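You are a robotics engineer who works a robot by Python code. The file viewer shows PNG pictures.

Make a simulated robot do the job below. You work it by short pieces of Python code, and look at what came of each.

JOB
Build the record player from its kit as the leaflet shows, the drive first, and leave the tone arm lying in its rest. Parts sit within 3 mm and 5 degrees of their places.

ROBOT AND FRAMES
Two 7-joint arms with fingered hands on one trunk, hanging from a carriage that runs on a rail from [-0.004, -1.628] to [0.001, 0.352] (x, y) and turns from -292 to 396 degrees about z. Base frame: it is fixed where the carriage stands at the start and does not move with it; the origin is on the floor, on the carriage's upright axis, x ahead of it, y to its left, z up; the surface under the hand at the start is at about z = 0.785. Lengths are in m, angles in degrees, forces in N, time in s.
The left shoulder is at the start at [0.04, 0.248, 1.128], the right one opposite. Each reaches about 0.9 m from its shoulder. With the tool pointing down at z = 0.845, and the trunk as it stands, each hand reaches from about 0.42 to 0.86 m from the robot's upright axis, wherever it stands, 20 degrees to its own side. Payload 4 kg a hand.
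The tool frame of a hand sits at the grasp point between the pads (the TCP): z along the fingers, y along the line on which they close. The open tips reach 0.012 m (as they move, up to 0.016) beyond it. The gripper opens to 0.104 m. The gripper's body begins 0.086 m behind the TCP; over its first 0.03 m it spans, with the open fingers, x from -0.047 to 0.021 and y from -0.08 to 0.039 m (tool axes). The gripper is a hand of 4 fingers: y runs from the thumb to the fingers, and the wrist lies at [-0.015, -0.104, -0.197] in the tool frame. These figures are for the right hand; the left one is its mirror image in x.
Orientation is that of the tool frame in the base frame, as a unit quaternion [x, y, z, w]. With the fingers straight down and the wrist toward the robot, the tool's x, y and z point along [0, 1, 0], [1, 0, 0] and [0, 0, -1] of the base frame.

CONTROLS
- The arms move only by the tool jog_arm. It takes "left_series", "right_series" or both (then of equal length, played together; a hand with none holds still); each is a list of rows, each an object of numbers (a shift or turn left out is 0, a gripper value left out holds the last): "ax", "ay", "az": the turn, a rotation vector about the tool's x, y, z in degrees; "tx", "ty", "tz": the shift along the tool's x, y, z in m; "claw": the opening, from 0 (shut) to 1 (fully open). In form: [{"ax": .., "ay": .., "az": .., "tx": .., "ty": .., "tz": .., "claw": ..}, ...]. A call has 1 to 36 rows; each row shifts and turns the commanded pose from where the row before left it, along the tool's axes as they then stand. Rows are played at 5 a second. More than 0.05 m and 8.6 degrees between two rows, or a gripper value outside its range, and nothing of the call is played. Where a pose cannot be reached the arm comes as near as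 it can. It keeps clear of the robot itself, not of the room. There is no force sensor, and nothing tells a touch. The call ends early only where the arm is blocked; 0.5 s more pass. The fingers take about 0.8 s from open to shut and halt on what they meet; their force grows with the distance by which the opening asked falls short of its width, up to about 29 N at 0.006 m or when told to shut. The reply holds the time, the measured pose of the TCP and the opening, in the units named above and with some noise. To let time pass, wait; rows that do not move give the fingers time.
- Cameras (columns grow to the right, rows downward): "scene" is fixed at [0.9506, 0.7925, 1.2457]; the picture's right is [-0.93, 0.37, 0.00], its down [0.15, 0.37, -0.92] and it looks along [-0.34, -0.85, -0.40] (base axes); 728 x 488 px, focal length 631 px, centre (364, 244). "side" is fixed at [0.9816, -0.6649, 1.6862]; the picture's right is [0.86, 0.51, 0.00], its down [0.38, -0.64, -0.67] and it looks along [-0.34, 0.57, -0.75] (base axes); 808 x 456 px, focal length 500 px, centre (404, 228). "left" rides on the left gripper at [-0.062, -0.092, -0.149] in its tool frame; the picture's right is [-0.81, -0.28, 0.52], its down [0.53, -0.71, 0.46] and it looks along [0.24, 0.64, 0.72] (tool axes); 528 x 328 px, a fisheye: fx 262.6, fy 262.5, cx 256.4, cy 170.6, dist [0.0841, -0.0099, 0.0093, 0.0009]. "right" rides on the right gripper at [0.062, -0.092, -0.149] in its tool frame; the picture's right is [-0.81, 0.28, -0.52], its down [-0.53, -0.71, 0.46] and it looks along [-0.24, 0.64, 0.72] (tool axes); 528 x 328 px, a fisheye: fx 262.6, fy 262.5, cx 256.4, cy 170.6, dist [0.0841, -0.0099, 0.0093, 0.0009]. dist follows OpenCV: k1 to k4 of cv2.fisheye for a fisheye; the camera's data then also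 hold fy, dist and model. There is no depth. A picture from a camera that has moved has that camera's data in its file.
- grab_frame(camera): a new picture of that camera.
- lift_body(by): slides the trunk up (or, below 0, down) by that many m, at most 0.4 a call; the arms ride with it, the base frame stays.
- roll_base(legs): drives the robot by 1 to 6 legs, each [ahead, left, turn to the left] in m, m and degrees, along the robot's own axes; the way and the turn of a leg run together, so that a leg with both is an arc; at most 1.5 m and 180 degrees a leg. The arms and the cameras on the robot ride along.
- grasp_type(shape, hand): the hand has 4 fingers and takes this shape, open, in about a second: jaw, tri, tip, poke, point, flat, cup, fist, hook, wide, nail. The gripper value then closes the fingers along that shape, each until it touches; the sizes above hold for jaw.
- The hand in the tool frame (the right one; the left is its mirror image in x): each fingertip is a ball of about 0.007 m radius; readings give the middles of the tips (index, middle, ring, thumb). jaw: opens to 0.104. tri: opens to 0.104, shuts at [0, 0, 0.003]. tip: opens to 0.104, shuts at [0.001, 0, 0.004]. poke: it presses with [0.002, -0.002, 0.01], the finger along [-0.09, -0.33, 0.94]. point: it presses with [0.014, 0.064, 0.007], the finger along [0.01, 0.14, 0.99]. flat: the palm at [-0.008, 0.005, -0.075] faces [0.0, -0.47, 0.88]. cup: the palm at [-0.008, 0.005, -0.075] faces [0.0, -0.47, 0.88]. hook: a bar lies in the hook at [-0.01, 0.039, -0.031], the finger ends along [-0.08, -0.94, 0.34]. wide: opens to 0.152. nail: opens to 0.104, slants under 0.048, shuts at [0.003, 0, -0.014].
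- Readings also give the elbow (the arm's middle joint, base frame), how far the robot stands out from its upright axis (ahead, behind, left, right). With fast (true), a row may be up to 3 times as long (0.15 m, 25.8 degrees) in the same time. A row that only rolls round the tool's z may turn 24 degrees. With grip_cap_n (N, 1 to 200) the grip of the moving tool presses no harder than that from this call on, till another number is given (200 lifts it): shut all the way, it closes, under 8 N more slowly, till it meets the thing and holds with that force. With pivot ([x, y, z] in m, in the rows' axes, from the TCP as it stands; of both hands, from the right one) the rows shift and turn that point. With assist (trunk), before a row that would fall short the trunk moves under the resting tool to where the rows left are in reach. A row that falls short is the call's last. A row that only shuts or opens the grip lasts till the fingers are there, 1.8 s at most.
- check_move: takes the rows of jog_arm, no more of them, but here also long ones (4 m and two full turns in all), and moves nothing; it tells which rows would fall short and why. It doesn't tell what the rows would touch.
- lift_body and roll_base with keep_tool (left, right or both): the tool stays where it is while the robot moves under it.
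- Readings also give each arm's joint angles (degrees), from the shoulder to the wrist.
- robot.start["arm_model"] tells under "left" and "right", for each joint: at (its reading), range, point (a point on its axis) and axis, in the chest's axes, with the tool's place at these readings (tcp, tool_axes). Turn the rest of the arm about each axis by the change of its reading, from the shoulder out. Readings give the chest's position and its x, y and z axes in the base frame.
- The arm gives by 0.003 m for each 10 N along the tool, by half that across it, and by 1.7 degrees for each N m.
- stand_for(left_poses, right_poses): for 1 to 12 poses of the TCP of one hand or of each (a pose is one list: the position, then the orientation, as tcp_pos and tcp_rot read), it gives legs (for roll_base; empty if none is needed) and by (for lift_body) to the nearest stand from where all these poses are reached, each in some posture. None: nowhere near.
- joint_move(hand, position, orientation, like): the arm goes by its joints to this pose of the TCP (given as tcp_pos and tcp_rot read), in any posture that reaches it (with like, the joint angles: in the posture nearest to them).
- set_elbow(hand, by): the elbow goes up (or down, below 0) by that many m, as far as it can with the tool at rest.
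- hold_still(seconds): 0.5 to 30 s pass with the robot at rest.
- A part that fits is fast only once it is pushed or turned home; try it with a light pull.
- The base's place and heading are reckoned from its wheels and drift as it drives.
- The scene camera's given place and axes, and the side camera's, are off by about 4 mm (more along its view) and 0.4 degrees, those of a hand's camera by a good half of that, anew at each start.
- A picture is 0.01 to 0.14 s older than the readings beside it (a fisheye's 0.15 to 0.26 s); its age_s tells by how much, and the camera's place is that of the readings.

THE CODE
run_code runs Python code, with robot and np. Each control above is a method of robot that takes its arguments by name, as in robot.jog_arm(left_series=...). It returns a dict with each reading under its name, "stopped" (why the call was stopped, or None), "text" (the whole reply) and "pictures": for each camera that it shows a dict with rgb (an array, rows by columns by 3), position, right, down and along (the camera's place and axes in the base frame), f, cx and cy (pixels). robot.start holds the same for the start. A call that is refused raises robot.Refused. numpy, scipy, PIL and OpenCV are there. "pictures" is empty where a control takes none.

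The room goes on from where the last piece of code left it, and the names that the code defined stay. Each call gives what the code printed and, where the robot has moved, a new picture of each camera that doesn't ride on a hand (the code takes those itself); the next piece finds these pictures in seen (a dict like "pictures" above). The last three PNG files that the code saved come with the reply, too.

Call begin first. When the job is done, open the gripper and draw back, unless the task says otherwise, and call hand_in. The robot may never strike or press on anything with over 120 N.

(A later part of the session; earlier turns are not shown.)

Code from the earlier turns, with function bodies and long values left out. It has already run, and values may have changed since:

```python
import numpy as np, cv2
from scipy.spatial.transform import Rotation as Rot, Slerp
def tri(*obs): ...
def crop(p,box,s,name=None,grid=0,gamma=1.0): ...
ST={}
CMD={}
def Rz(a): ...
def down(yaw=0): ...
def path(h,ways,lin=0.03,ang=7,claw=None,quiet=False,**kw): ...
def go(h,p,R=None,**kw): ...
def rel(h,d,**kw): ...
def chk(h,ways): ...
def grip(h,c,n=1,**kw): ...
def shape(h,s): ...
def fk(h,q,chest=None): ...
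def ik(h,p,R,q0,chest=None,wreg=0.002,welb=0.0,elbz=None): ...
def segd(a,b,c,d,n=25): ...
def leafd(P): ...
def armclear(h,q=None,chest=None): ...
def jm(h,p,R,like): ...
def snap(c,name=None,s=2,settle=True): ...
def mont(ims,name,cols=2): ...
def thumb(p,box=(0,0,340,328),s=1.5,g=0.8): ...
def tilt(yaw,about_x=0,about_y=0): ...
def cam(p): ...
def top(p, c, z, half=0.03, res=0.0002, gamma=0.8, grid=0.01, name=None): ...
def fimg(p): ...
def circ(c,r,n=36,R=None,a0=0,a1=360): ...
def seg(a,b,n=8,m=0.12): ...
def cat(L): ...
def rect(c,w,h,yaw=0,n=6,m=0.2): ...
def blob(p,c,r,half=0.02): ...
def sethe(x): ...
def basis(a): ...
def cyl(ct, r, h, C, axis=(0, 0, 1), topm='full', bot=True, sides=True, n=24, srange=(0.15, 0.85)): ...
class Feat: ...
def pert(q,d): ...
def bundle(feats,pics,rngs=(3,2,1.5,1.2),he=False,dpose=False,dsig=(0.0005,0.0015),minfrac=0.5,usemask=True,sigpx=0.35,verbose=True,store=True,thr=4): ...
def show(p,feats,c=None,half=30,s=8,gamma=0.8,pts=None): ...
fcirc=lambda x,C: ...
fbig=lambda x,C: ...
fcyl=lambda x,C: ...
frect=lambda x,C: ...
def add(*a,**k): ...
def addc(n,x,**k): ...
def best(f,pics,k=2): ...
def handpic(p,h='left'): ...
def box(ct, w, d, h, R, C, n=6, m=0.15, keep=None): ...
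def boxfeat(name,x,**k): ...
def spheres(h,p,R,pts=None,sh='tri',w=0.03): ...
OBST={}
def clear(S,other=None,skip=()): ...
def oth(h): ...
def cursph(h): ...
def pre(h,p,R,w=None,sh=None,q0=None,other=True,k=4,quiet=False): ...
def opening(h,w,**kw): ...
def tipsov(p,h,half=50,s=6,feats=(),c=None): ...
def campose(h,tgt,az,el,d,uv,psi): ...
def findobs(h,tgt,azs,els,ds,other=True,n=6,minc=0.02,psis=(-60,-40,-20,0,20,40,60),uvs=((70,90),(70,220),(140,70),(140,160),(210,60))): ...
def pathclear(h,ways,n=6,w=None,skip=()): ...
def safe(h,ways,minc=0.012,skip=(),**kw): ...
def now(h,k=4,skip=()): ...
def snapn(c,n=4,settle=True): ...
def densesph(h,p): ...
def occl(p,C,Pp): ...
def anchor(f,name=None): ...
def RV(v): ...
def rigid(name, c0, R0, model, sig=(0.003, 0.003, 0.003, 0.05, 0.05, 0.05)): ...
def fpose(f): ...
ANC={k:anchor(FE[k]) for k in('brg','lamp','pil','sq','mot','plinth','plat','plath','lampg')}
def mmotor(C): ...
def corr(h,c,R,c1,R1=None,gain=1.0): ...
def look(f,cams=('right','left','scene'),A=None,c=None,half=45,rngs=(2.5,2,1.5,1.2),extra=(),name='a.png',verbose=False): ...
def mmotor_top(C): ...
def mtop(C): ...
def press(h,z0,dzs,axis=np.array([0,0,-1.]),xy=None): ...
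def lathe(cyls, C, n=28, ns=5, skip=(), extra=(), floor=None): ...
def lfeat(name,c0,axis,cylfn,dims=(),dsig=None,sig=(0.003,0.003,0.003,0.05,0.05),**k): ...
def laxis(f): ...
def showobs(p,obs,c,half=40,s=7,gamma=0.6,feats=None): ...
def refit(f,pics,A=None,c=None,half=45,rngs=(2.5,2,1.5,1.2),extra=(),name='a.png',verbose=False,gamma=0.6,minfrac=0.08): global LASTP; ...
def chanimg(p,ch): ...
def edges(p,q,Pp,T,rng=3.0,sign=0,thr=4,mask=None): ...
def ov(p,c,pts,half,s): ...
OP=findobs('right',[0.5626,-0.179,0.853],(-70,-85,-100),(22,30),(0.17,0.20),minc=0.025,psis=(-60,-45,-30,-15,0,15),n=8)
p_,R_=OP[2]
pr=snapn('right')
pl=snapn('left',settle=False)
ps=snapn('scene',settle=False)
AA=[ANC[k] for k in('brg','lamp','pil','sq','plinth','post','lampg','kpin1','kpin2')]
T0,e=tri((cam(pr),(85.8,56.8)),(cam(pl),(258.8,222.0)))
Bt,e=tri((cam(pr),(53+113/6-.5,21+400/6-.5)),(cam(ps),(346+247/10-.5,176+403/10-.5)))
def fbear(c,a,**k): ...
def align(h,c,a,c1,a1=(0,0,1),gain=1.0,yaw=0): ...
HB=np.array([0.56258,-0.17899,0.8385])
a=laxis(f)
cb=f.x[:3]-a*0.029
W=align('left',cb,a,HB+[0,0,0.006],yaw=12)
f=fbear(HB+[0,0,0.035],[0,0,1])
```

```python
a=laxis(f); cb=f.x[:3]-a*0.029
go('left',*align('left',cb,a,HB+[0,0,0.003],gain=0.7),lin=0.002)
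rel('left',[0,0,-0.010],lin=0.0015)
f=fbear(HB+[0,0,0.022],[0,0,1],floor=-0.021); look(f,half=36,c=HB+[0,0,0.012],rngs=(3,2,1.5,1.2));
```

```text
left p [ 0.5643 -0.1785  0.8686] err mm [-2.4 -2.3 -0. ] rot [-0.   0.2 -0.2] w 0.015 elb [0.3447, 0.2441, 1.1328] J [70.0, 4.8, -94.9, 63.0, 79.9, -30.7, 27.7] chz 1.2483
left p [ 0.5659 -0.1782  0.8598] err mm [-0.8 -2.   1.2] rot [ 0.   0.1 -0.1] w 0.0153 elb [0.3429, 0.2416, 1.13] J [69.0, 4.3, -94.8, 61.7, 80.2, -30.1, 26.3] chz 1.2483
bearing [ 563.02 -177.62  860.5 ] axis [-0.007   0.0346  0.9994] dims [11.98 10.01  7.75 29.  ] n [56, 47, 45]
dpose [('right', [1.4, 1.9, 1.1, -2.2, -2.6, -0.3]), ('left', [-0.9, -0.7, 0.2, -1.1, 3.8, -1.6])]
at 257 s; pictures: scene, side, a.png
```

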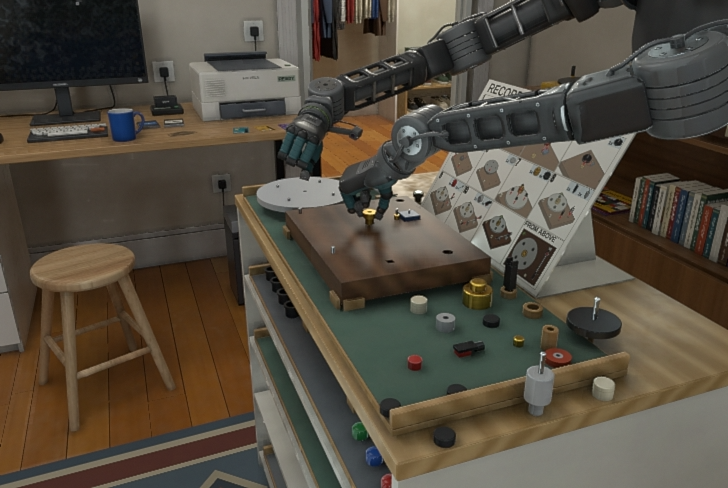

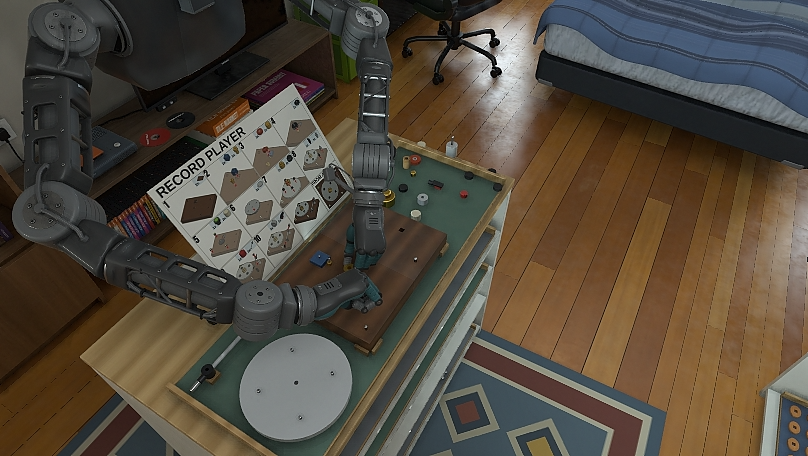

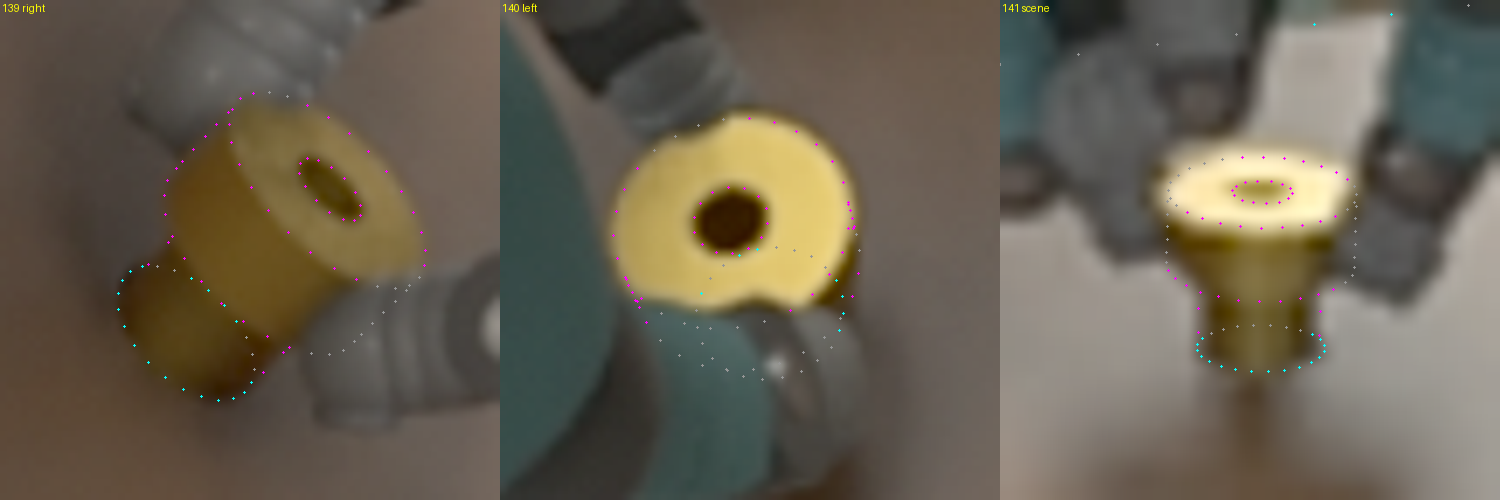

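```python
rel('left',[-0.0004,-0.001,-0.007],lin=0.0015)
opening('left',0.036)
rel('left',[0,0,0.03],lin=0.005)
f=fbear(HB+[0,0,0.011],[0,0,1],floor=-0.010); look(f,half=36,c=HB+[0,0,0.008],rngs=(4,3,2,1.5,1.2));
```

```text
left p [ 0.5646 -0.1797  0.8516] err mm [-1.7 -2.5 -0. ] rot [-0.   0.2 -0.1] w 0.0154 elb [0.3412, 0.2406, 1.1248] J [68.2, 3.8, -94.8, 60.7, 80.2, -29.6, 25.6] chz 1.2484
left width 0.0396 tips [[0.0003, 0.0261, 0.0044], [0.0088, -0.0038, -0.047], [0.0252, -0.0068, -0.0567], [-0.0002, -0.0312, 0.004]] None
left p [ 0.5656 -0.1803  0.8811] err mm [-0.7 -3.1 -0.5] rot [ 0.   0.1 -0.1] w 0.0374 elb [0.3483, 0.2472, 1.143] J [71.9, 5.3, -95.5, 64.9, 80.0, -31.2, 29.7] chz 1.2469
bearing [ 562.95 -179.34  848.71] axis [-0.011  -0.0177  0.9998] dims [11.91  9.95  7.7  29.  ] n [65, 33, 64]
dpose [('right', [1.5, 1.9, 1.1, -1.8, -2.6, 0.2]), ('left', [-1.4, -1.3, -0.8, -0.4, 2.7, -1.4])]
at 263 s; pictures: scene, side, a.png
```

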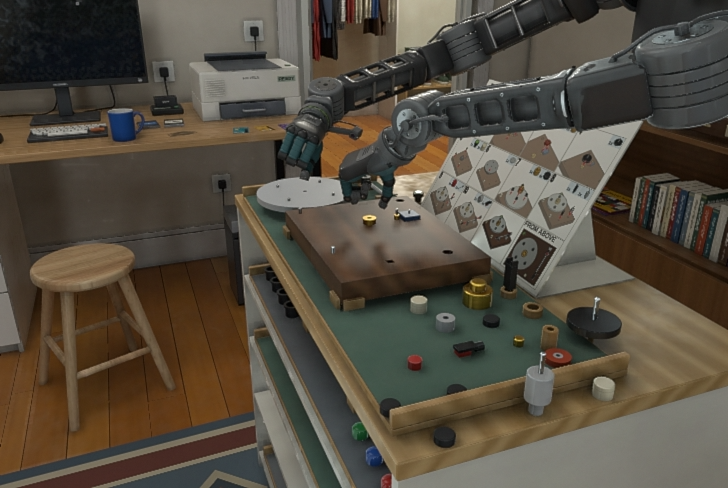

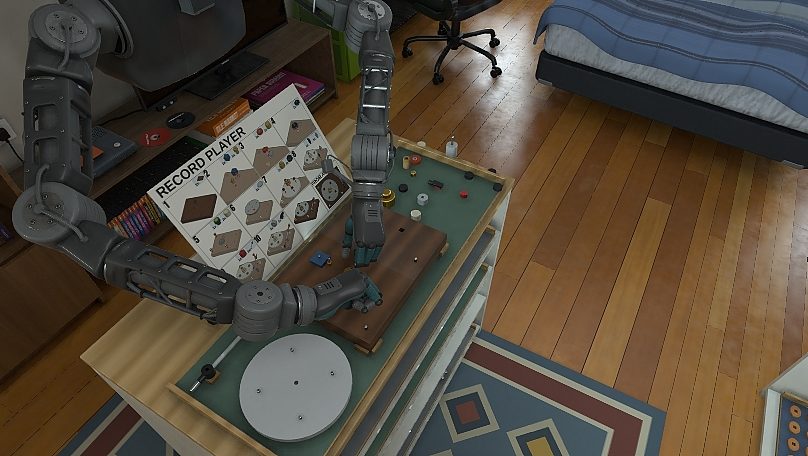

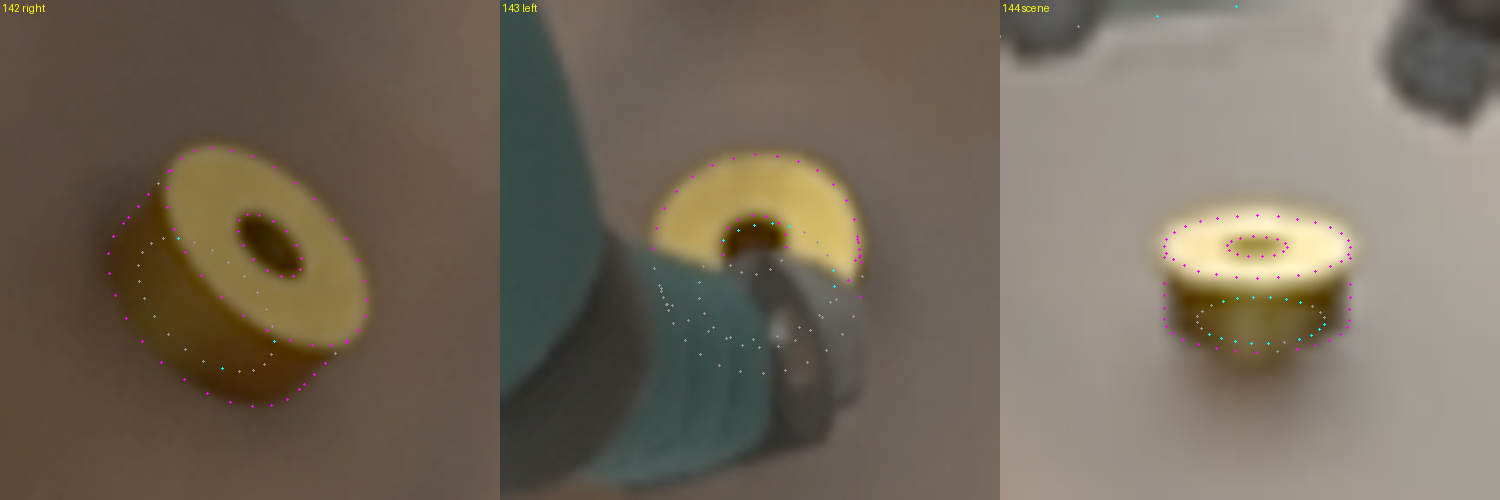

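```python
AA=[ANC[k] for k in('lamp','pil','sq','plinth','post','lampg','kpin1','kpin2')]
OBST['bearing']=(0.5626,-0.179,0.012,0.83,0.8487)
off=np.array([0.0013,0.0012])
safe('left',[(np.r_[HB[:2]+off,0.885],down(-45))],minc=0.015,ang=4)
opening('left',0.002)
go('left',np.r_[HB[:2]+off,0.864],lin=0.004)
press('left',0.8605,[0,0.003,0.006])
go('left',np.r_[HB[:2]+off,0.868],lin=0.004)
opening('left',0.036)
go('left',np.r_[HB[:2]+off,0.8507],lin=0.003)
grip('left',0,n=3,grip_cap_n=4)
pa=snapn('right')
press('left',0.8507,[-0.0015,-0.003])
pb=snapn('right')
mont([show(p,[],c=HB+[0,0,0.008],half=36,s=7,gamma=0.6) for p in(pa,pb)],'a.png',3)
```

```text
path left ikerr 0.0000 [  80.   -1. -104.   67.   63.  -41.   38.] bearing 24, post 31, plinth 32, motor 39
left p [ 0.5641 -0.1803  0.8839] err mm [ 0.2 -2.5 -1.1] rot [ 0.  -0.1 -0.2] w 0.0374 elb [0.3577, 0.2118, 1.1867] J [80.3, -1.4, -104.8, 67.0, 63.4, -40.9, 38.2] chz 1.249
left width 0.0039 tips [[-0.0013, 0.0083, 0.0044], [0.0088, -0.0038, -0.047], [0.0252, -0.0068, -0.0567], [-0.0005, -0.0098, 0.0026]] None
left p [ 0.5637 -0.1795  0.8644] err mm [-0.2 -1.7  0.4] rot [ 0.  -0.1 -0.2] w 0.0039 elb [0.3511, 0.209, 1.164] J [75.8, -1.7, -102.1, 64.8, 59.8, -41.1, 36.4] chz 1.25
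dz 0.0 err [ 0.7 -1.5  0.4] fk [-0.8 -2.4  1.1] rot [ 0.   0.  -0.2] tips [[-1.5, 7.5, 3.4], [8.8, -3.8, -47.0], [-0.5, -9.8, 2.6]] w 0.0039
dz 3.0 err [-0.7 -2.4  2.6] fk [-0.1 -2.2  4. ] rot [-0.2 -0.1 -0.1] tips [[-1.1, 6.7, 3.6], [8.8, -3.8, -47.0], [-0.5, -9.8, 2.6]] w 0.0025
dz 6.0 err [ 0.5 -2.   5.7] fk [-0.2 -1.9  6.2] rot [-0.1 -0.1 -0.1] tips [[-0.9, 8.9, 3.9], [8.8, -3.8, -47.0], [0.6, -9.8, 3.5]] w 0.0045
left p [ 0.5621 -0.1801  0.8672] err mm [-1.8 -2.3 -0.8] rot [-0.  -0.3 -0.1] w 0.0025 elb [0.3497, 0.2136, 1.1507] J [72.8, -0.9, -96.7, 65.5, 56.4, -44.5, 34.0] chz 1.2488
left width 0.0361 tips [[0.0005, 0.0253, 0.0037], [0.0088, -0.0038, -0.047], [0.0252, -0.0068, -0.0567], [0.0003, -0.0264, 0.003]] None
left p [ 0.5643 -0.1787  0.8522] err mm [ 0.4 -0.9  1.5] rot [-0.2 -0.2 -0.1] w 0.0358 elb [0.3447, 0.2094, 1.1388] J [71.2, -1.5, -97.1, 63.5, 55.5, -43.0, 33.5] chz 1.2489
left width 0.0212 tips [[-0.001, 0.0145, 0.0045], [0.0085, -0.0027, -0.0546], [0.0253, -0.0074, -0.0608], [0.0001, -0.0186, 0.0031]] None
dz -1.5 err [ 0.6 -1.1  0.1] fk [ 0.1 -1.5 -0. ] rot [ 0.  -0.1 -0.2] tips [[-0.8, 16.2, 3.0], [9.1, -2.9, -55.6], [-0.3, -18.1, 2.7]] w 0.0211
dz -3.0 err [-0.4 -1.4 -1.4] fk [-1.2 -1.8 -1.7] rot [ 0.  -0.1 -0.2] tips [[-0.8, 16.2, 3.0], [9.1, -2.9, -55.6], [-0.3, -18.1, 2.7]] w 0.0211
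at 281 s; pictures: scene, side, a.png
```

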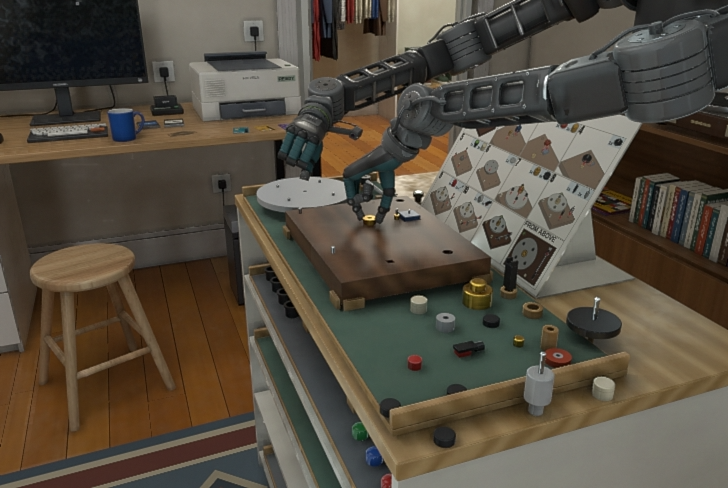

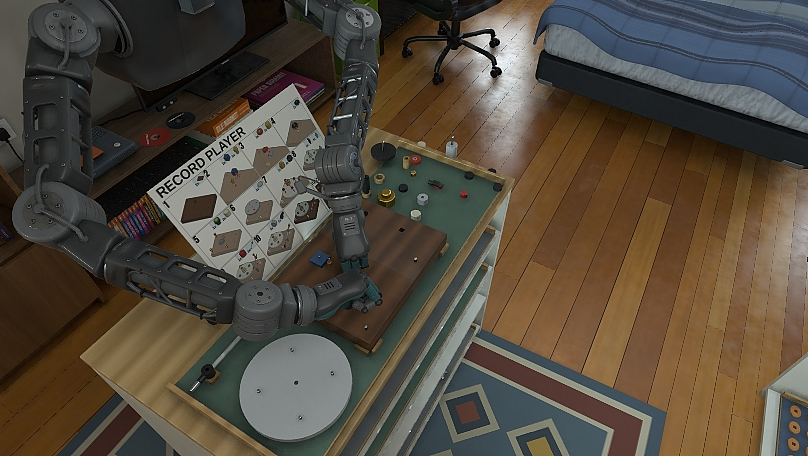

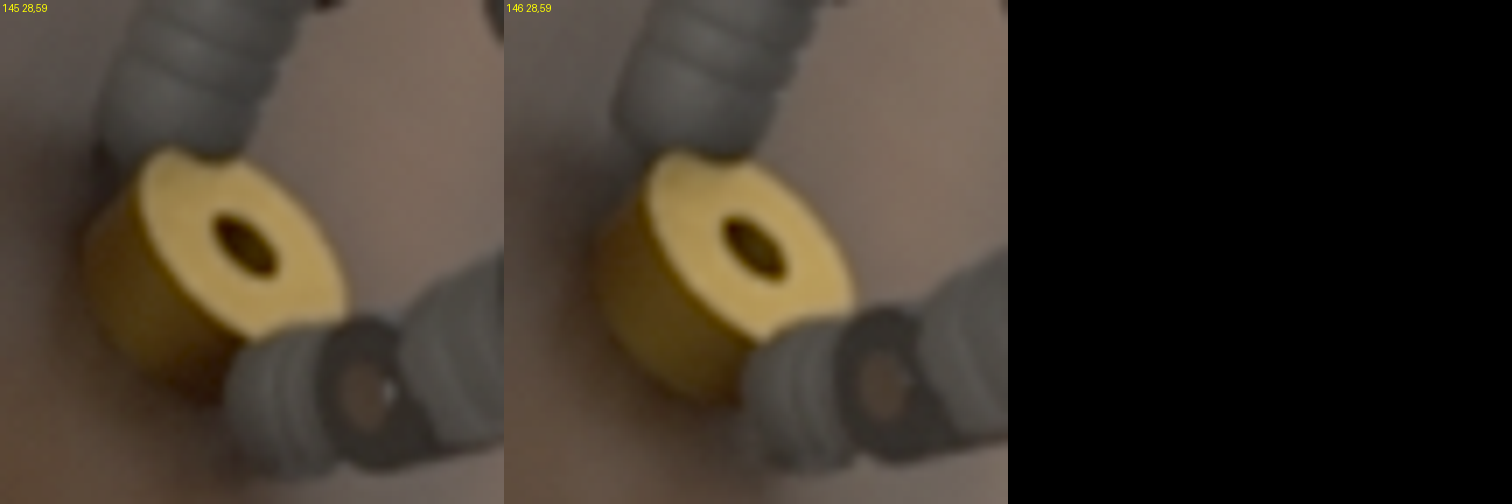

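```python
opening('left',0.036)
rel('left',[0,0,0.04],lin=0.01,quiet=True)
for yw in(-120,-105,-90,20): pre('left',[0.501,0.1999,0.8075],down(yw),w=0.024,q0=[72,64,-93,109,112,-58,-73],k=6)
opening('left',0.024)
safe('left',[([0.55,-0.05,0.92],down(-60)),([0.501,0.1999,0.90],down(-100)),([0.501,0.1999,0.83],None,0.015)],skip=('pulley',))
pl=snapn('left')
PUL=[(0.007,-0.010,0)]
f=lfeat('pulley',[0.501,0.1999,0.8055],[0,0,1],lambda d:[(d[0],-0.010,0)],dims=[0.007],sig=(.002,.002,1e-5,1e-5,1e-5)); f.sign='brass'
refit(f,[pl],A=[],half=40);
```

```text
left width 0.0382 tips [[-0.0005, 0.0256, 0.0036], [0.0086, -0.0039, -0.0472], [0.0253, -0.0066, -0.0559], [-0.0007, -0.026, 0.0025]] None
pre left [  66.   41.  -92.   73.  117.  -70. -100.] err 0.0000 0.0 | mat 1, pulley 4, table 11, pad1 20, tube 24, idler 24
pre left [ 65.  46. -92.  79. 117. -60. -88.] err 0.0000 0.0 | mat 1, pulley 4, table 11, pad1 15, idler 18, tube 19
pre left [ 65.  51. -93.  86. 114. -49. -73.] err 0.0000 0.0 | mat 1, pulley 4, table 11, tube 12, pad1 12, idler 14
pre left [ 39.  47. -70. 110.  15. -78.  86.] err 0.0000 0.0 | mat 1, pulley 4, tube 8, table 11, head 19, idler 26
left width 0.0264 tips [[0.0004, 0.0195, 0.0043], [0.0089, -0.0047, -0.0479], [0.0254, -0.0069, -0.0547], [0.0005, -0.0206, 0.0017]] None
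path left ikerr 0.0000 [ 62.  49. -84.  84. 111. -61. -79.] tube 18, mat 23, idler 26, pad1 29
left p [0.499  0.198  0.8307] err mm [-2.  -1.9  0.7] rot [-0.2  0.2  0.2] w 0.0266 elb [0.2525, 0.4745, 1.1439] J [63.1, 49.3, -86.4, 84.1, 112.7, -59.4, -79.6] chz 1.2502
pulley [501.32 200.8  805.5 ] axis [-0. -0.  1.] dims [6.84] n [30]
dpose []
at 291 s; pictures: scene, side, a.png
```

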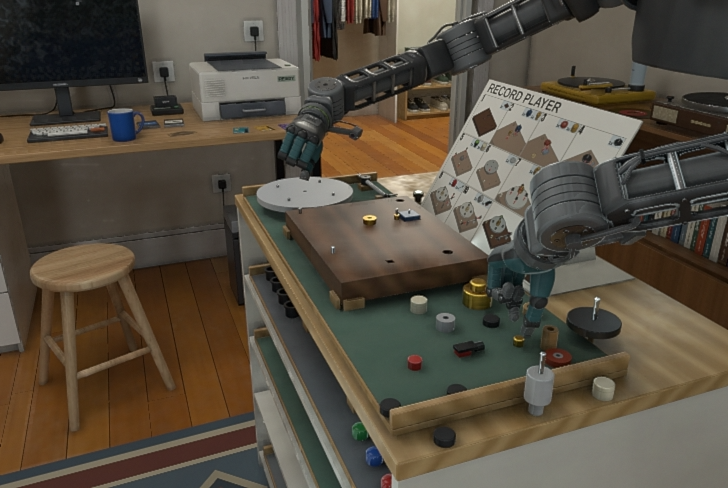

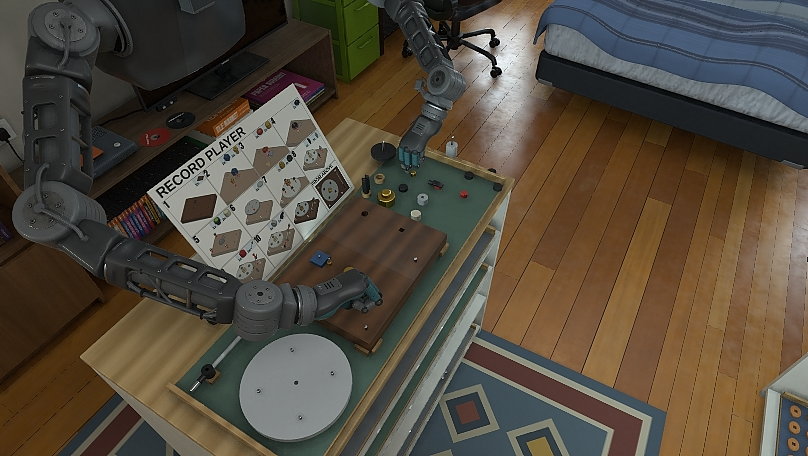

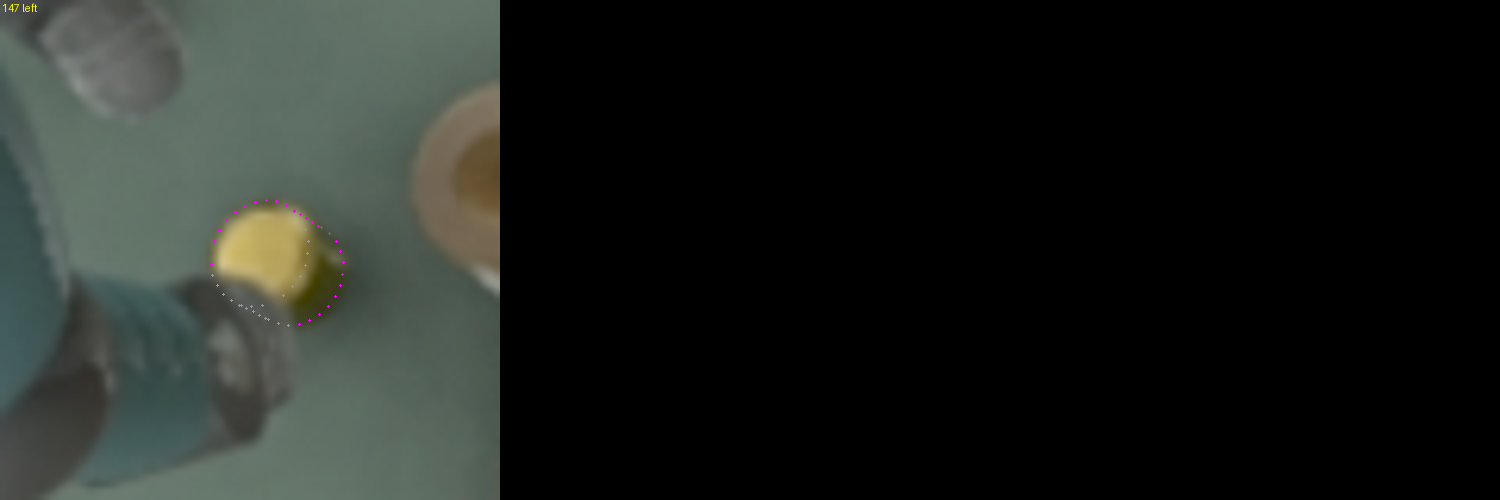

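```python
def grab(h,xy,z,cap=(3,6),lift=0.025,offt=(-0.0004,-0.001),name='a.png'):
    R=CMD[h][1]; tp=np.r_[np.asarray(xy)[:2],z]-R@np.array([offt[0],offt[1],0])
    path(h,[(np.r_[tp[:2],CMD[h][0][2]],None),(tp+[0,0,0.006],None,0.006),(tp,None,0.002)])
    p0=snapn(h,2)
    for c in cap: grip(h,0,n=3,grip_cap_n=c)
    p1=snapn(h,2)
    path(h,[(tp+[0,0,0.006],None,0.003),(tp+[0,0,lift],None,0.008)])
    p2=snapn(h,2); ps=snapn('scene',2)
    mont([show(p,[],c=p['cmd'][h][0],half=40,s=4.5) for p in(p0,p1,p2)]+[tipsov(ps,h,30,6)],name,4); print(ST[h+'_width'],ST[h+'_fingertips'])
grab('left',f.x[:2],0.8072)
```

```text
left p [0.5018 0.1977 0.8068] err mm [ 0.3 -2.  -0.4] rot [-0.1  0.2  0.2] w 0.0266 elb [0.254, 0.4661, 1.1345] J [61.0, 47.5, -86.2, 81.0, 112.5, -58.5, -81.8] chz 1.2502
left width 0.0079 tips [[-0.001, 0.0098, 0.0057], [0.009, -0.0036, -0.0509], [0.0246, -0.0073, -0.0597], [0.0006, -0.0143, 0.0031]] None
left width 0.007 tips [[-0.001, 0.0098, 0.0057], [0.0084, -0.0024, -0.0578], [0.024, -0.006, -0.0638], [0.0006, -0.0143, 0.0031]] None
left p [0.5013 0.1993 0.8315] err mm [-0.2 -0.4 -0.7] rot [-0.1  0.2  0.2] w 0.0073 elb [0.2497, 0.4743, 1.1448] J [62.7, 49.1, -85.3, 84.0, 112.1, -60.0, -79.3] chz 1.2502
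0.0073 [[-0.001, 0.0098, 0.0057], [0.0081, -0.0012, -0.0578], [0.0244, -0.0054, -0.0651], [0.0006, -0.0143, 0.0031]]
at 298 s; pictures: scene, side, a.png
```

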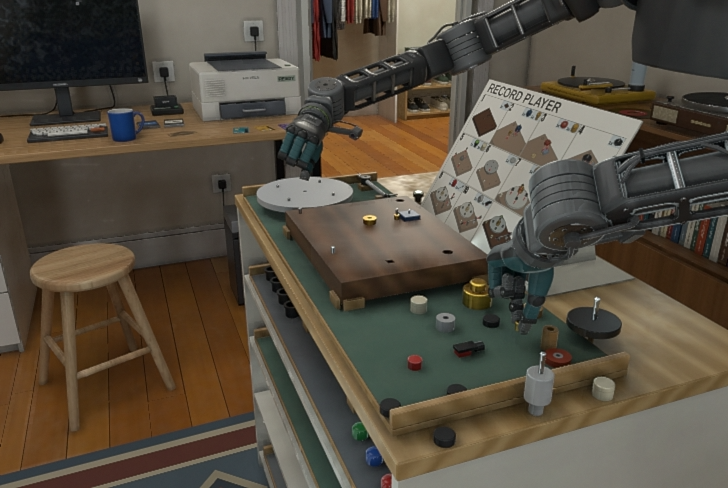

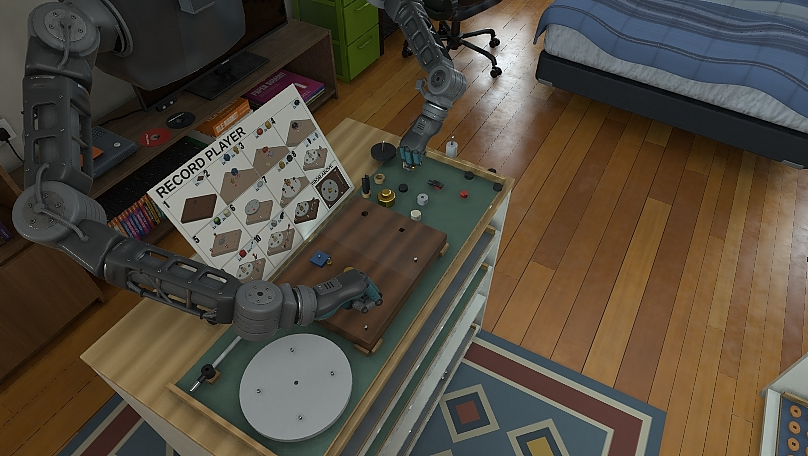

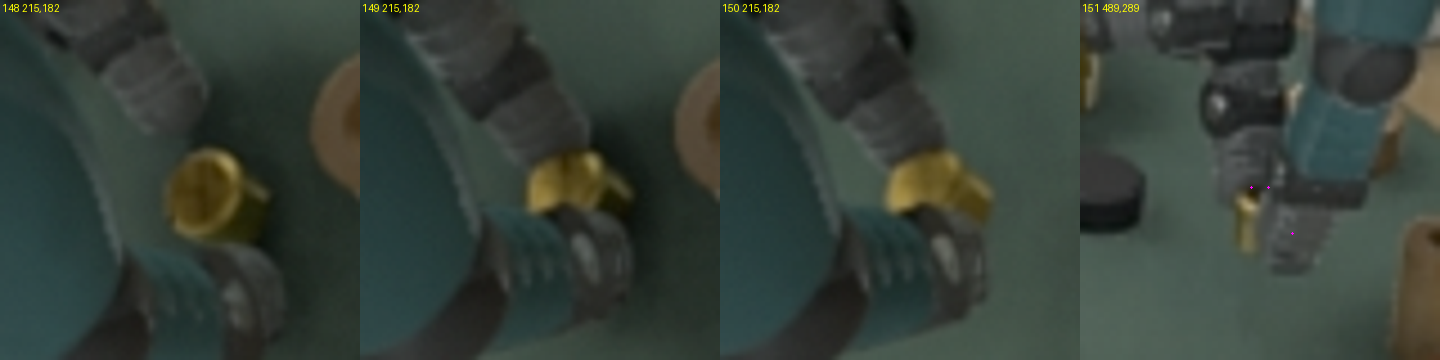

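```python
del OBST['pulley']
safe('right',[(CMD['right'][0]+[-0.03,-0.06,0.05],None)],minc=0.03)
safe('left',[([0.501,0.1999,0.90],None,0.015),([0.50,-0.05,0.90],down(-60)),([0.4858,-0.177,0.885],down(-52))],minc=0.01)
OP=findobs('right',[0.4858,-0.1787,0.855],(-100,-115,-130),(18,26),(0.15,0.18),minc=0.022,psis=(-75,-60,-45,-30,-15,0),n=8)
```

```text
path right ikerr 0.0000 [  45.   59.  -54.   75.  142.  -41. -105.] kpin2 68, leaf 74, plinth 78, platter 83
right p [ 0.6536 -0.3179  0.9554] err mm [0.7 0.8 0.3] rot [-0.2  0.   0.2] w 0.0959 elb [0.19, -0.5122, 1.1289] J [44.8, 58.0, -52.8, 75.2, 139.8, -41.2, -104.0] chz 1.2502
path left ikerr 0.0000 [ 67.   6. -90.  84.  47. -53.  35.] post 19, motor 20, tube 23, plinth 35
left p [ 0.4848 -0.1794  0.8866] err mm [-1.  -2.4  1.6] rot [ 0.1  0.1 -0.1] w 0.0062 elb [0.3442, 0.2526, 1.136] J [70.4, 5.6, -93.6, 84.1, 50.0, -51.3, 36.9] chz 1.2479
0 (-100, 26, 0.18, (70, 90), -45) [ 0.6086 -0.2441  0.8941] [  31.   56.  -49.   85.  144.  -31. -112.] other 49, plinth 55, kpin2 71
1 (-100, 18, 0.18, (70, 90), -45) [ 0.6077 -0.2491  0.8878] [  25.   51.  -41.   80.  151.  -38. -120.] plinth 42, other 56, platter 57
2 (-115, 18, 0.18, (70, 90), -45) [ 0.5854 -0.2782  0.8878] [   6.   53.  -25.   94.  149.  -20. -118.] plinth 44, leaf 47, other 56
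3 (-100, 26, 0.15, (70, 90), -45) [ 0.6133 -0.2176  0.881 ] [  32.   52.  -51.   84.  142.  -28. -111.] other 33, plinth 42, bearing 48
4 (-115, 18, 0.18, (70, 90), -60) [ 0.5819 -0.2651  0.9198] [   2.   49.  -17.   97.  145.  -26. -131.] other 40, leaf 44, plinth 61
5 (-100, 18, 0.15, (70, 90), -45) [ 0.6127 -0.221   0.8785] [  26.   48.  -42.   79.  149.  -35. -120.] plinth 33, other 42, bearing 48
6 (-100, 18, 0.18, (70, 90), -60) [ 0.601  -0.2373  0.9198] [  20.   50.  -34.   83.  152.  -42. -134.] other 40, plinth 65, leaf 65
7 (-115, 18, 0.15, (70, 90), -45) [ 0.5974 -0.2524  0.8785] [  10.   50.  -29.   92.  146.  -18. -118.] plinth 33, leaf 37, other 42
at 303 s; pictures: scene, side
```

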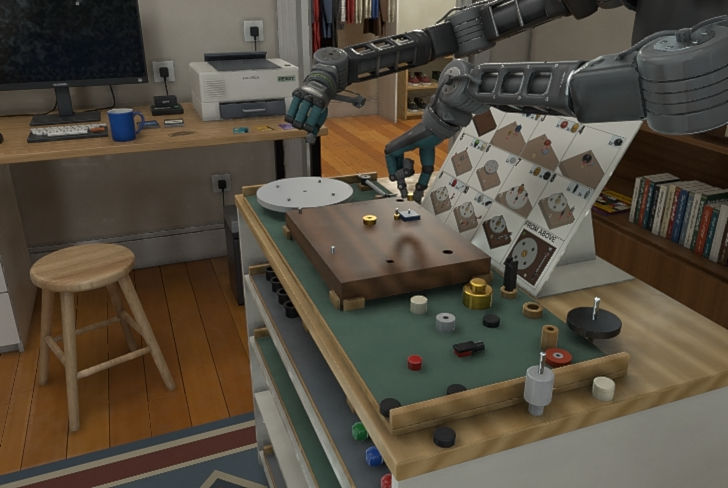

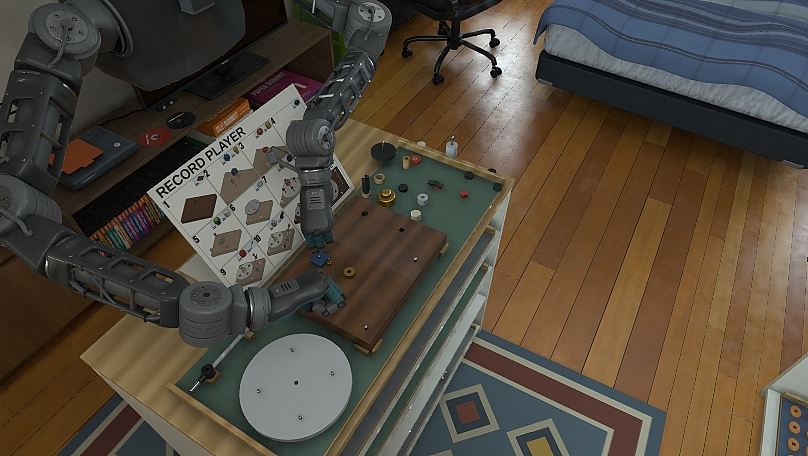

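```python
p_,R_=OP[1]
safe('right',[(p_+[0.01,-0.03,0.035],R_)],minc=0.03); now('right')
safe('right',[(p_,R_)],minc=0.03); now('right')
go('left',[0.4858,-0.177,0.872],lin=0.004)
pr=snapn('right'); pl=snapn('left',settle=False); ps=snapn('scene',settle=False)
C_=[0.4858,-0.1787,0.858]
mont([show(p,[],c=C_,half=h_,s=s_,gamma=0.6) for p,h_,s_ in((pr,36,7),(pl,36,7),(ps,18,14))],'a.png',3); crop(pr,(0,0,528,328),2,'b.png',gamma=0.7)
```

```text
path right ikerr 0.0000 [  29.   55.  -42.   79.  154.  -40. -117.] plinth 81, platter 82, other 87, kpin2 94
right p [ 0.6172 -0.2788  0.9233] err mm [-0.5  0.3  0.5] rot [ 0.2 -0.1  0.1] w 0.0959 elb [0.1504, -0.4921, 1.0614] J [24.2, 51.9, -33.5, 79.5, 144.5, -41.9, -112.0] chz 1.2474
now right plinth 81, platter 82, leaf 87, other 87
path right ikerr 0.0000 [  22.   48.  -34.   80.  144.  -39. -115.] plinth 42, other 56, platter 57, leaf 64
right p [ 0.6088 -0.2486  0.8884] err mm [1.1 0.5 0.6] rot [ 0.1 -0.1  0.1] w 0.0959 elb [0.142, -0.4748, 1.0383] J [20.3, 46.9, -31.4, 79.7, 140.4, -40.2, -113.7] chz 1.2474
now right plinth 42, other 56, platter 57, leaf 61
left p [ 0.4848 -0.1786  0.8712] err mm [-1.  -1.6 -0.8] rot [ 0.1  0.3 -0.2] w 0.0062 elb [0.3446, 0.2481, 1.1291] J [69.8, 5.5, -94.8, 83.3, 49.2, -49.8, 37.2] chz 1.2474
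at 307 s; pictures: scene, side, a.png, b.png
```

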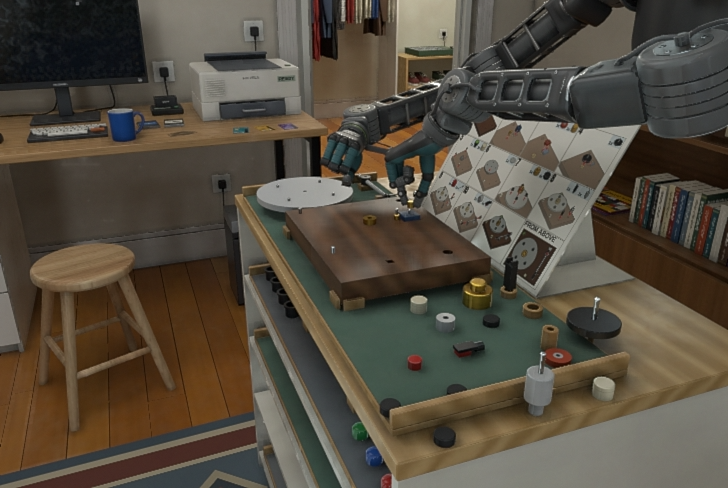

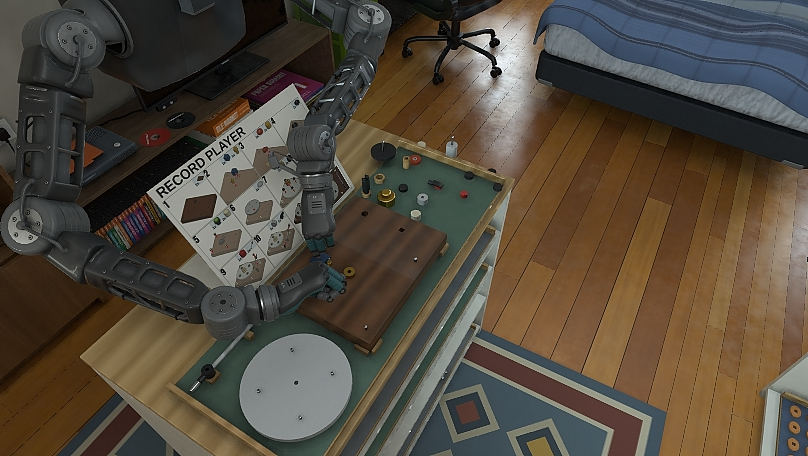

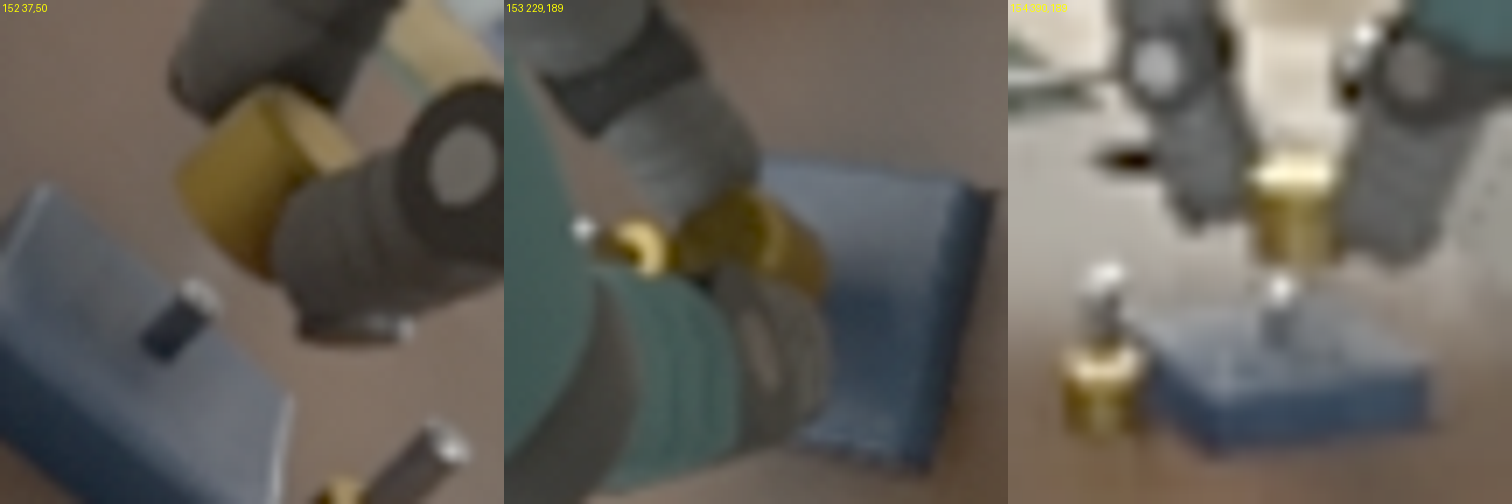

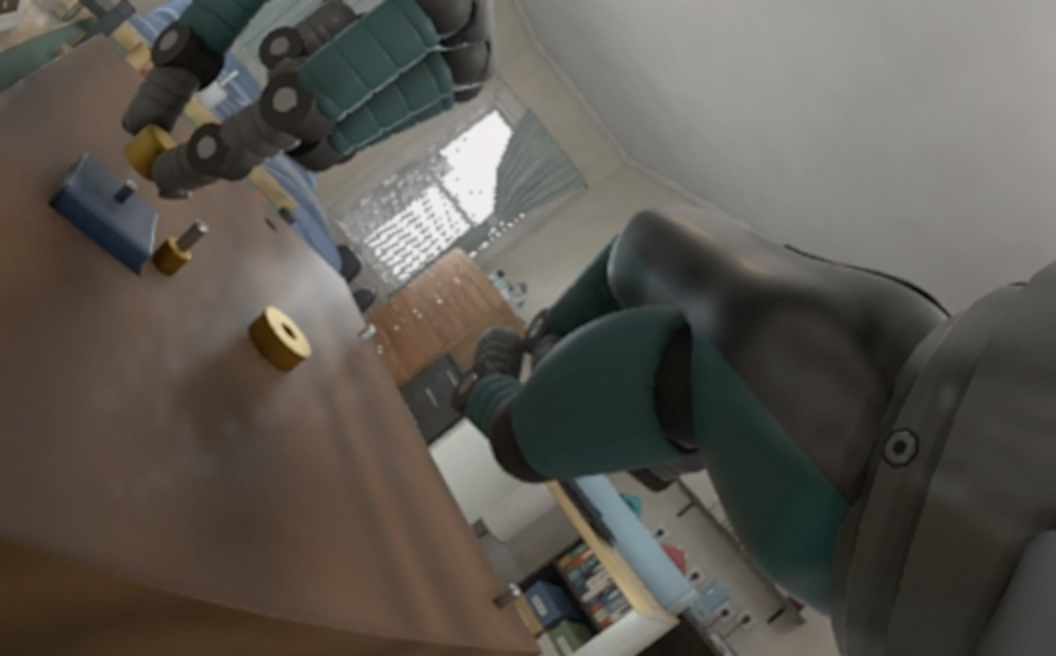

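```python
ANC['motor']=anchor(rigid('motor',[0.48587,-0.17872,0.8464],Rz(-0.2),mtop))
ANC['bearing']=anchor(lfeat('bearing',[0.56285,-0.1792,0.8486],[0,0,1],[(0.0119,-0.010,0)],extra=[(0.0038,0)]))
AA=[ANC[k] for k in('lamp','pil','sq','plinth','post','lampg','kpin1','kpin2','motor','bearing')]
fs=lfeat('shaft',[0.48587,-0.17872,0.8535],[0,0,1],lambda d:[(d[0],-0.007,0)],dims=[0.002],dsig=[0.0003],sig=(.0003,.0003,.001,1e-5,1e-5))
def fpul(c,a=(0,0,1)):
    f=lfeat('pulley',c,a,lambda d:[(d[0],-d[1],0)],dims=[0.0068,0.010],dsig=[0.0003,0.0005],sig=(.002,.002,.002,.05,.05)); return f
f=fpul([0.4843,-0.1768,0.8695]); f.sign='brass'
refit([f,fs],[pr,pl,ps],half=36,c=C_,rngs=(3,2,1.5,1.2));
```

```text
pulley [ 483.3  -177.92  869.61] axis [ 0.0226 -0.0381  0.999 ] dims [ 6.19 10.49] n [27, 24, 20]
shaft [ 485.87 -178.19  853.15] axis [ 0. -0.  1.] dims [1.75] n [25, 17, 23]
dpose [('right', [1.3, 1.3, 0.1, 1.6, 0.1, 2.5]), ('left', [-1.5, -0.8, 0.4, 3.2, 0.8, -0.8])]
at 307 s; pictures: a.png
```

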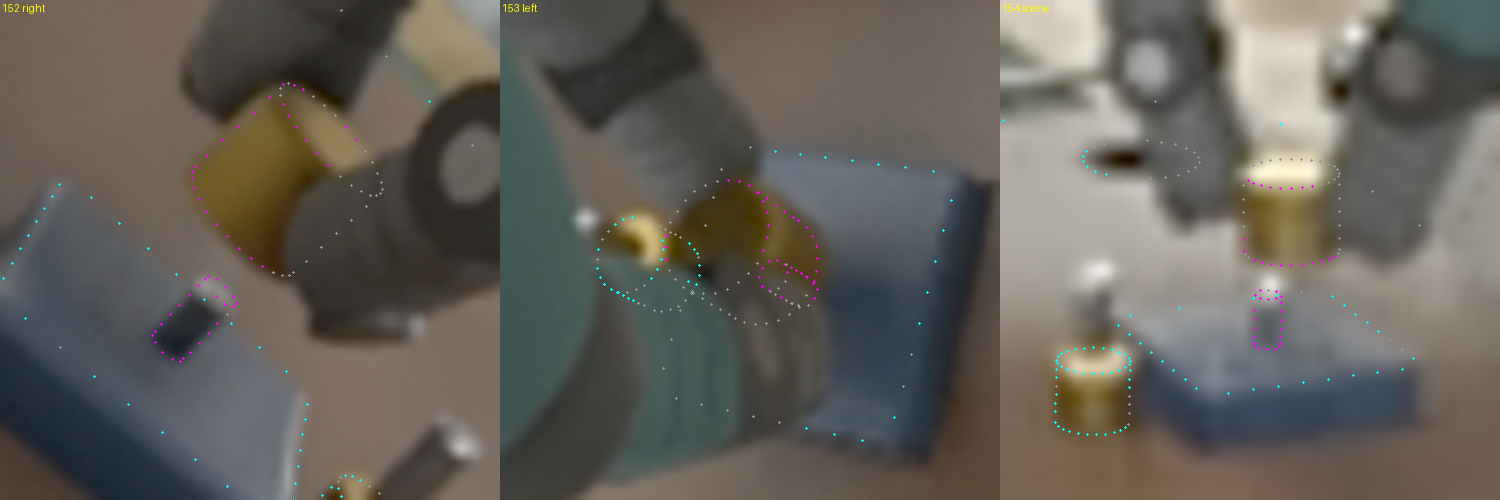

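```python
SH=np.array([0.48587,-0.17870,0.8535])
a=laxis(f); cb=f.x[:3]-a*0.010
go('left',*align('left',cb,a,SH+[0,0,0.002],gain=0.3),lin=0.002)
def fpul(c,a=(0,0,1)):
    f=lfeat('pulley',c,a,lambda d:[(d[0],-d[1],0)],dims=[0.0066,0.010],dsig=[0.0002,0.0002],sig=(.002,.002,.002,.03,.03)); return f
f=fpul(SH+[0,0,0.012]); f.sign='brass'
look(f,half=30,c=C_,rngs=(3,2,1.5,1.2),extra=[anchor(lfeat('s',SH,[0,0,1],[(0.002,-0.007,0)]))])
g=fpul(f.x[:3]); refit(g,LASTP,half=30,c=C_,rngs=(1.5,1.2),name='b.png');
```

```text
left p [ 0.4868 -0.1788  0.8686] err mm [-1.7 -0.8  0.7] rot [ 0.2  0.3 -0.2] w 0.0062 elb [0.3446, 0.2476, 1.13] J [69.3, 5.5, -94.8, 82.5, 48.7, -48.7, 37.0] chz 1.2474
pulley [ 486.3  -178.86  865.28] axis [-0.0123 -0.0155  0.9998] dims [ 6.4  10.31] n [26, 20, 12]
dpose [('right', [1.3, 1.5, 0.0, 1.9, -0.5, 2.9]), ('left', [-1.5, -0.4, 0.7, 0.3, 1.0, -0.8])]
pulley [ 486.38 -179.07  865.45] axis [ 0.0369 -0.0023  0.9993] dims [ 6.57 10.6 ] n [26, 25, 27]
dpose [('right', [1.4, 1.5, 0.0, 2.0, -0.4, 2.9]), ('left', [-1.5, -0.5, 0.7, 0.3, 0.8, -0.7])]
at 308 s; pictures: scene, side, a.png, b.png
```

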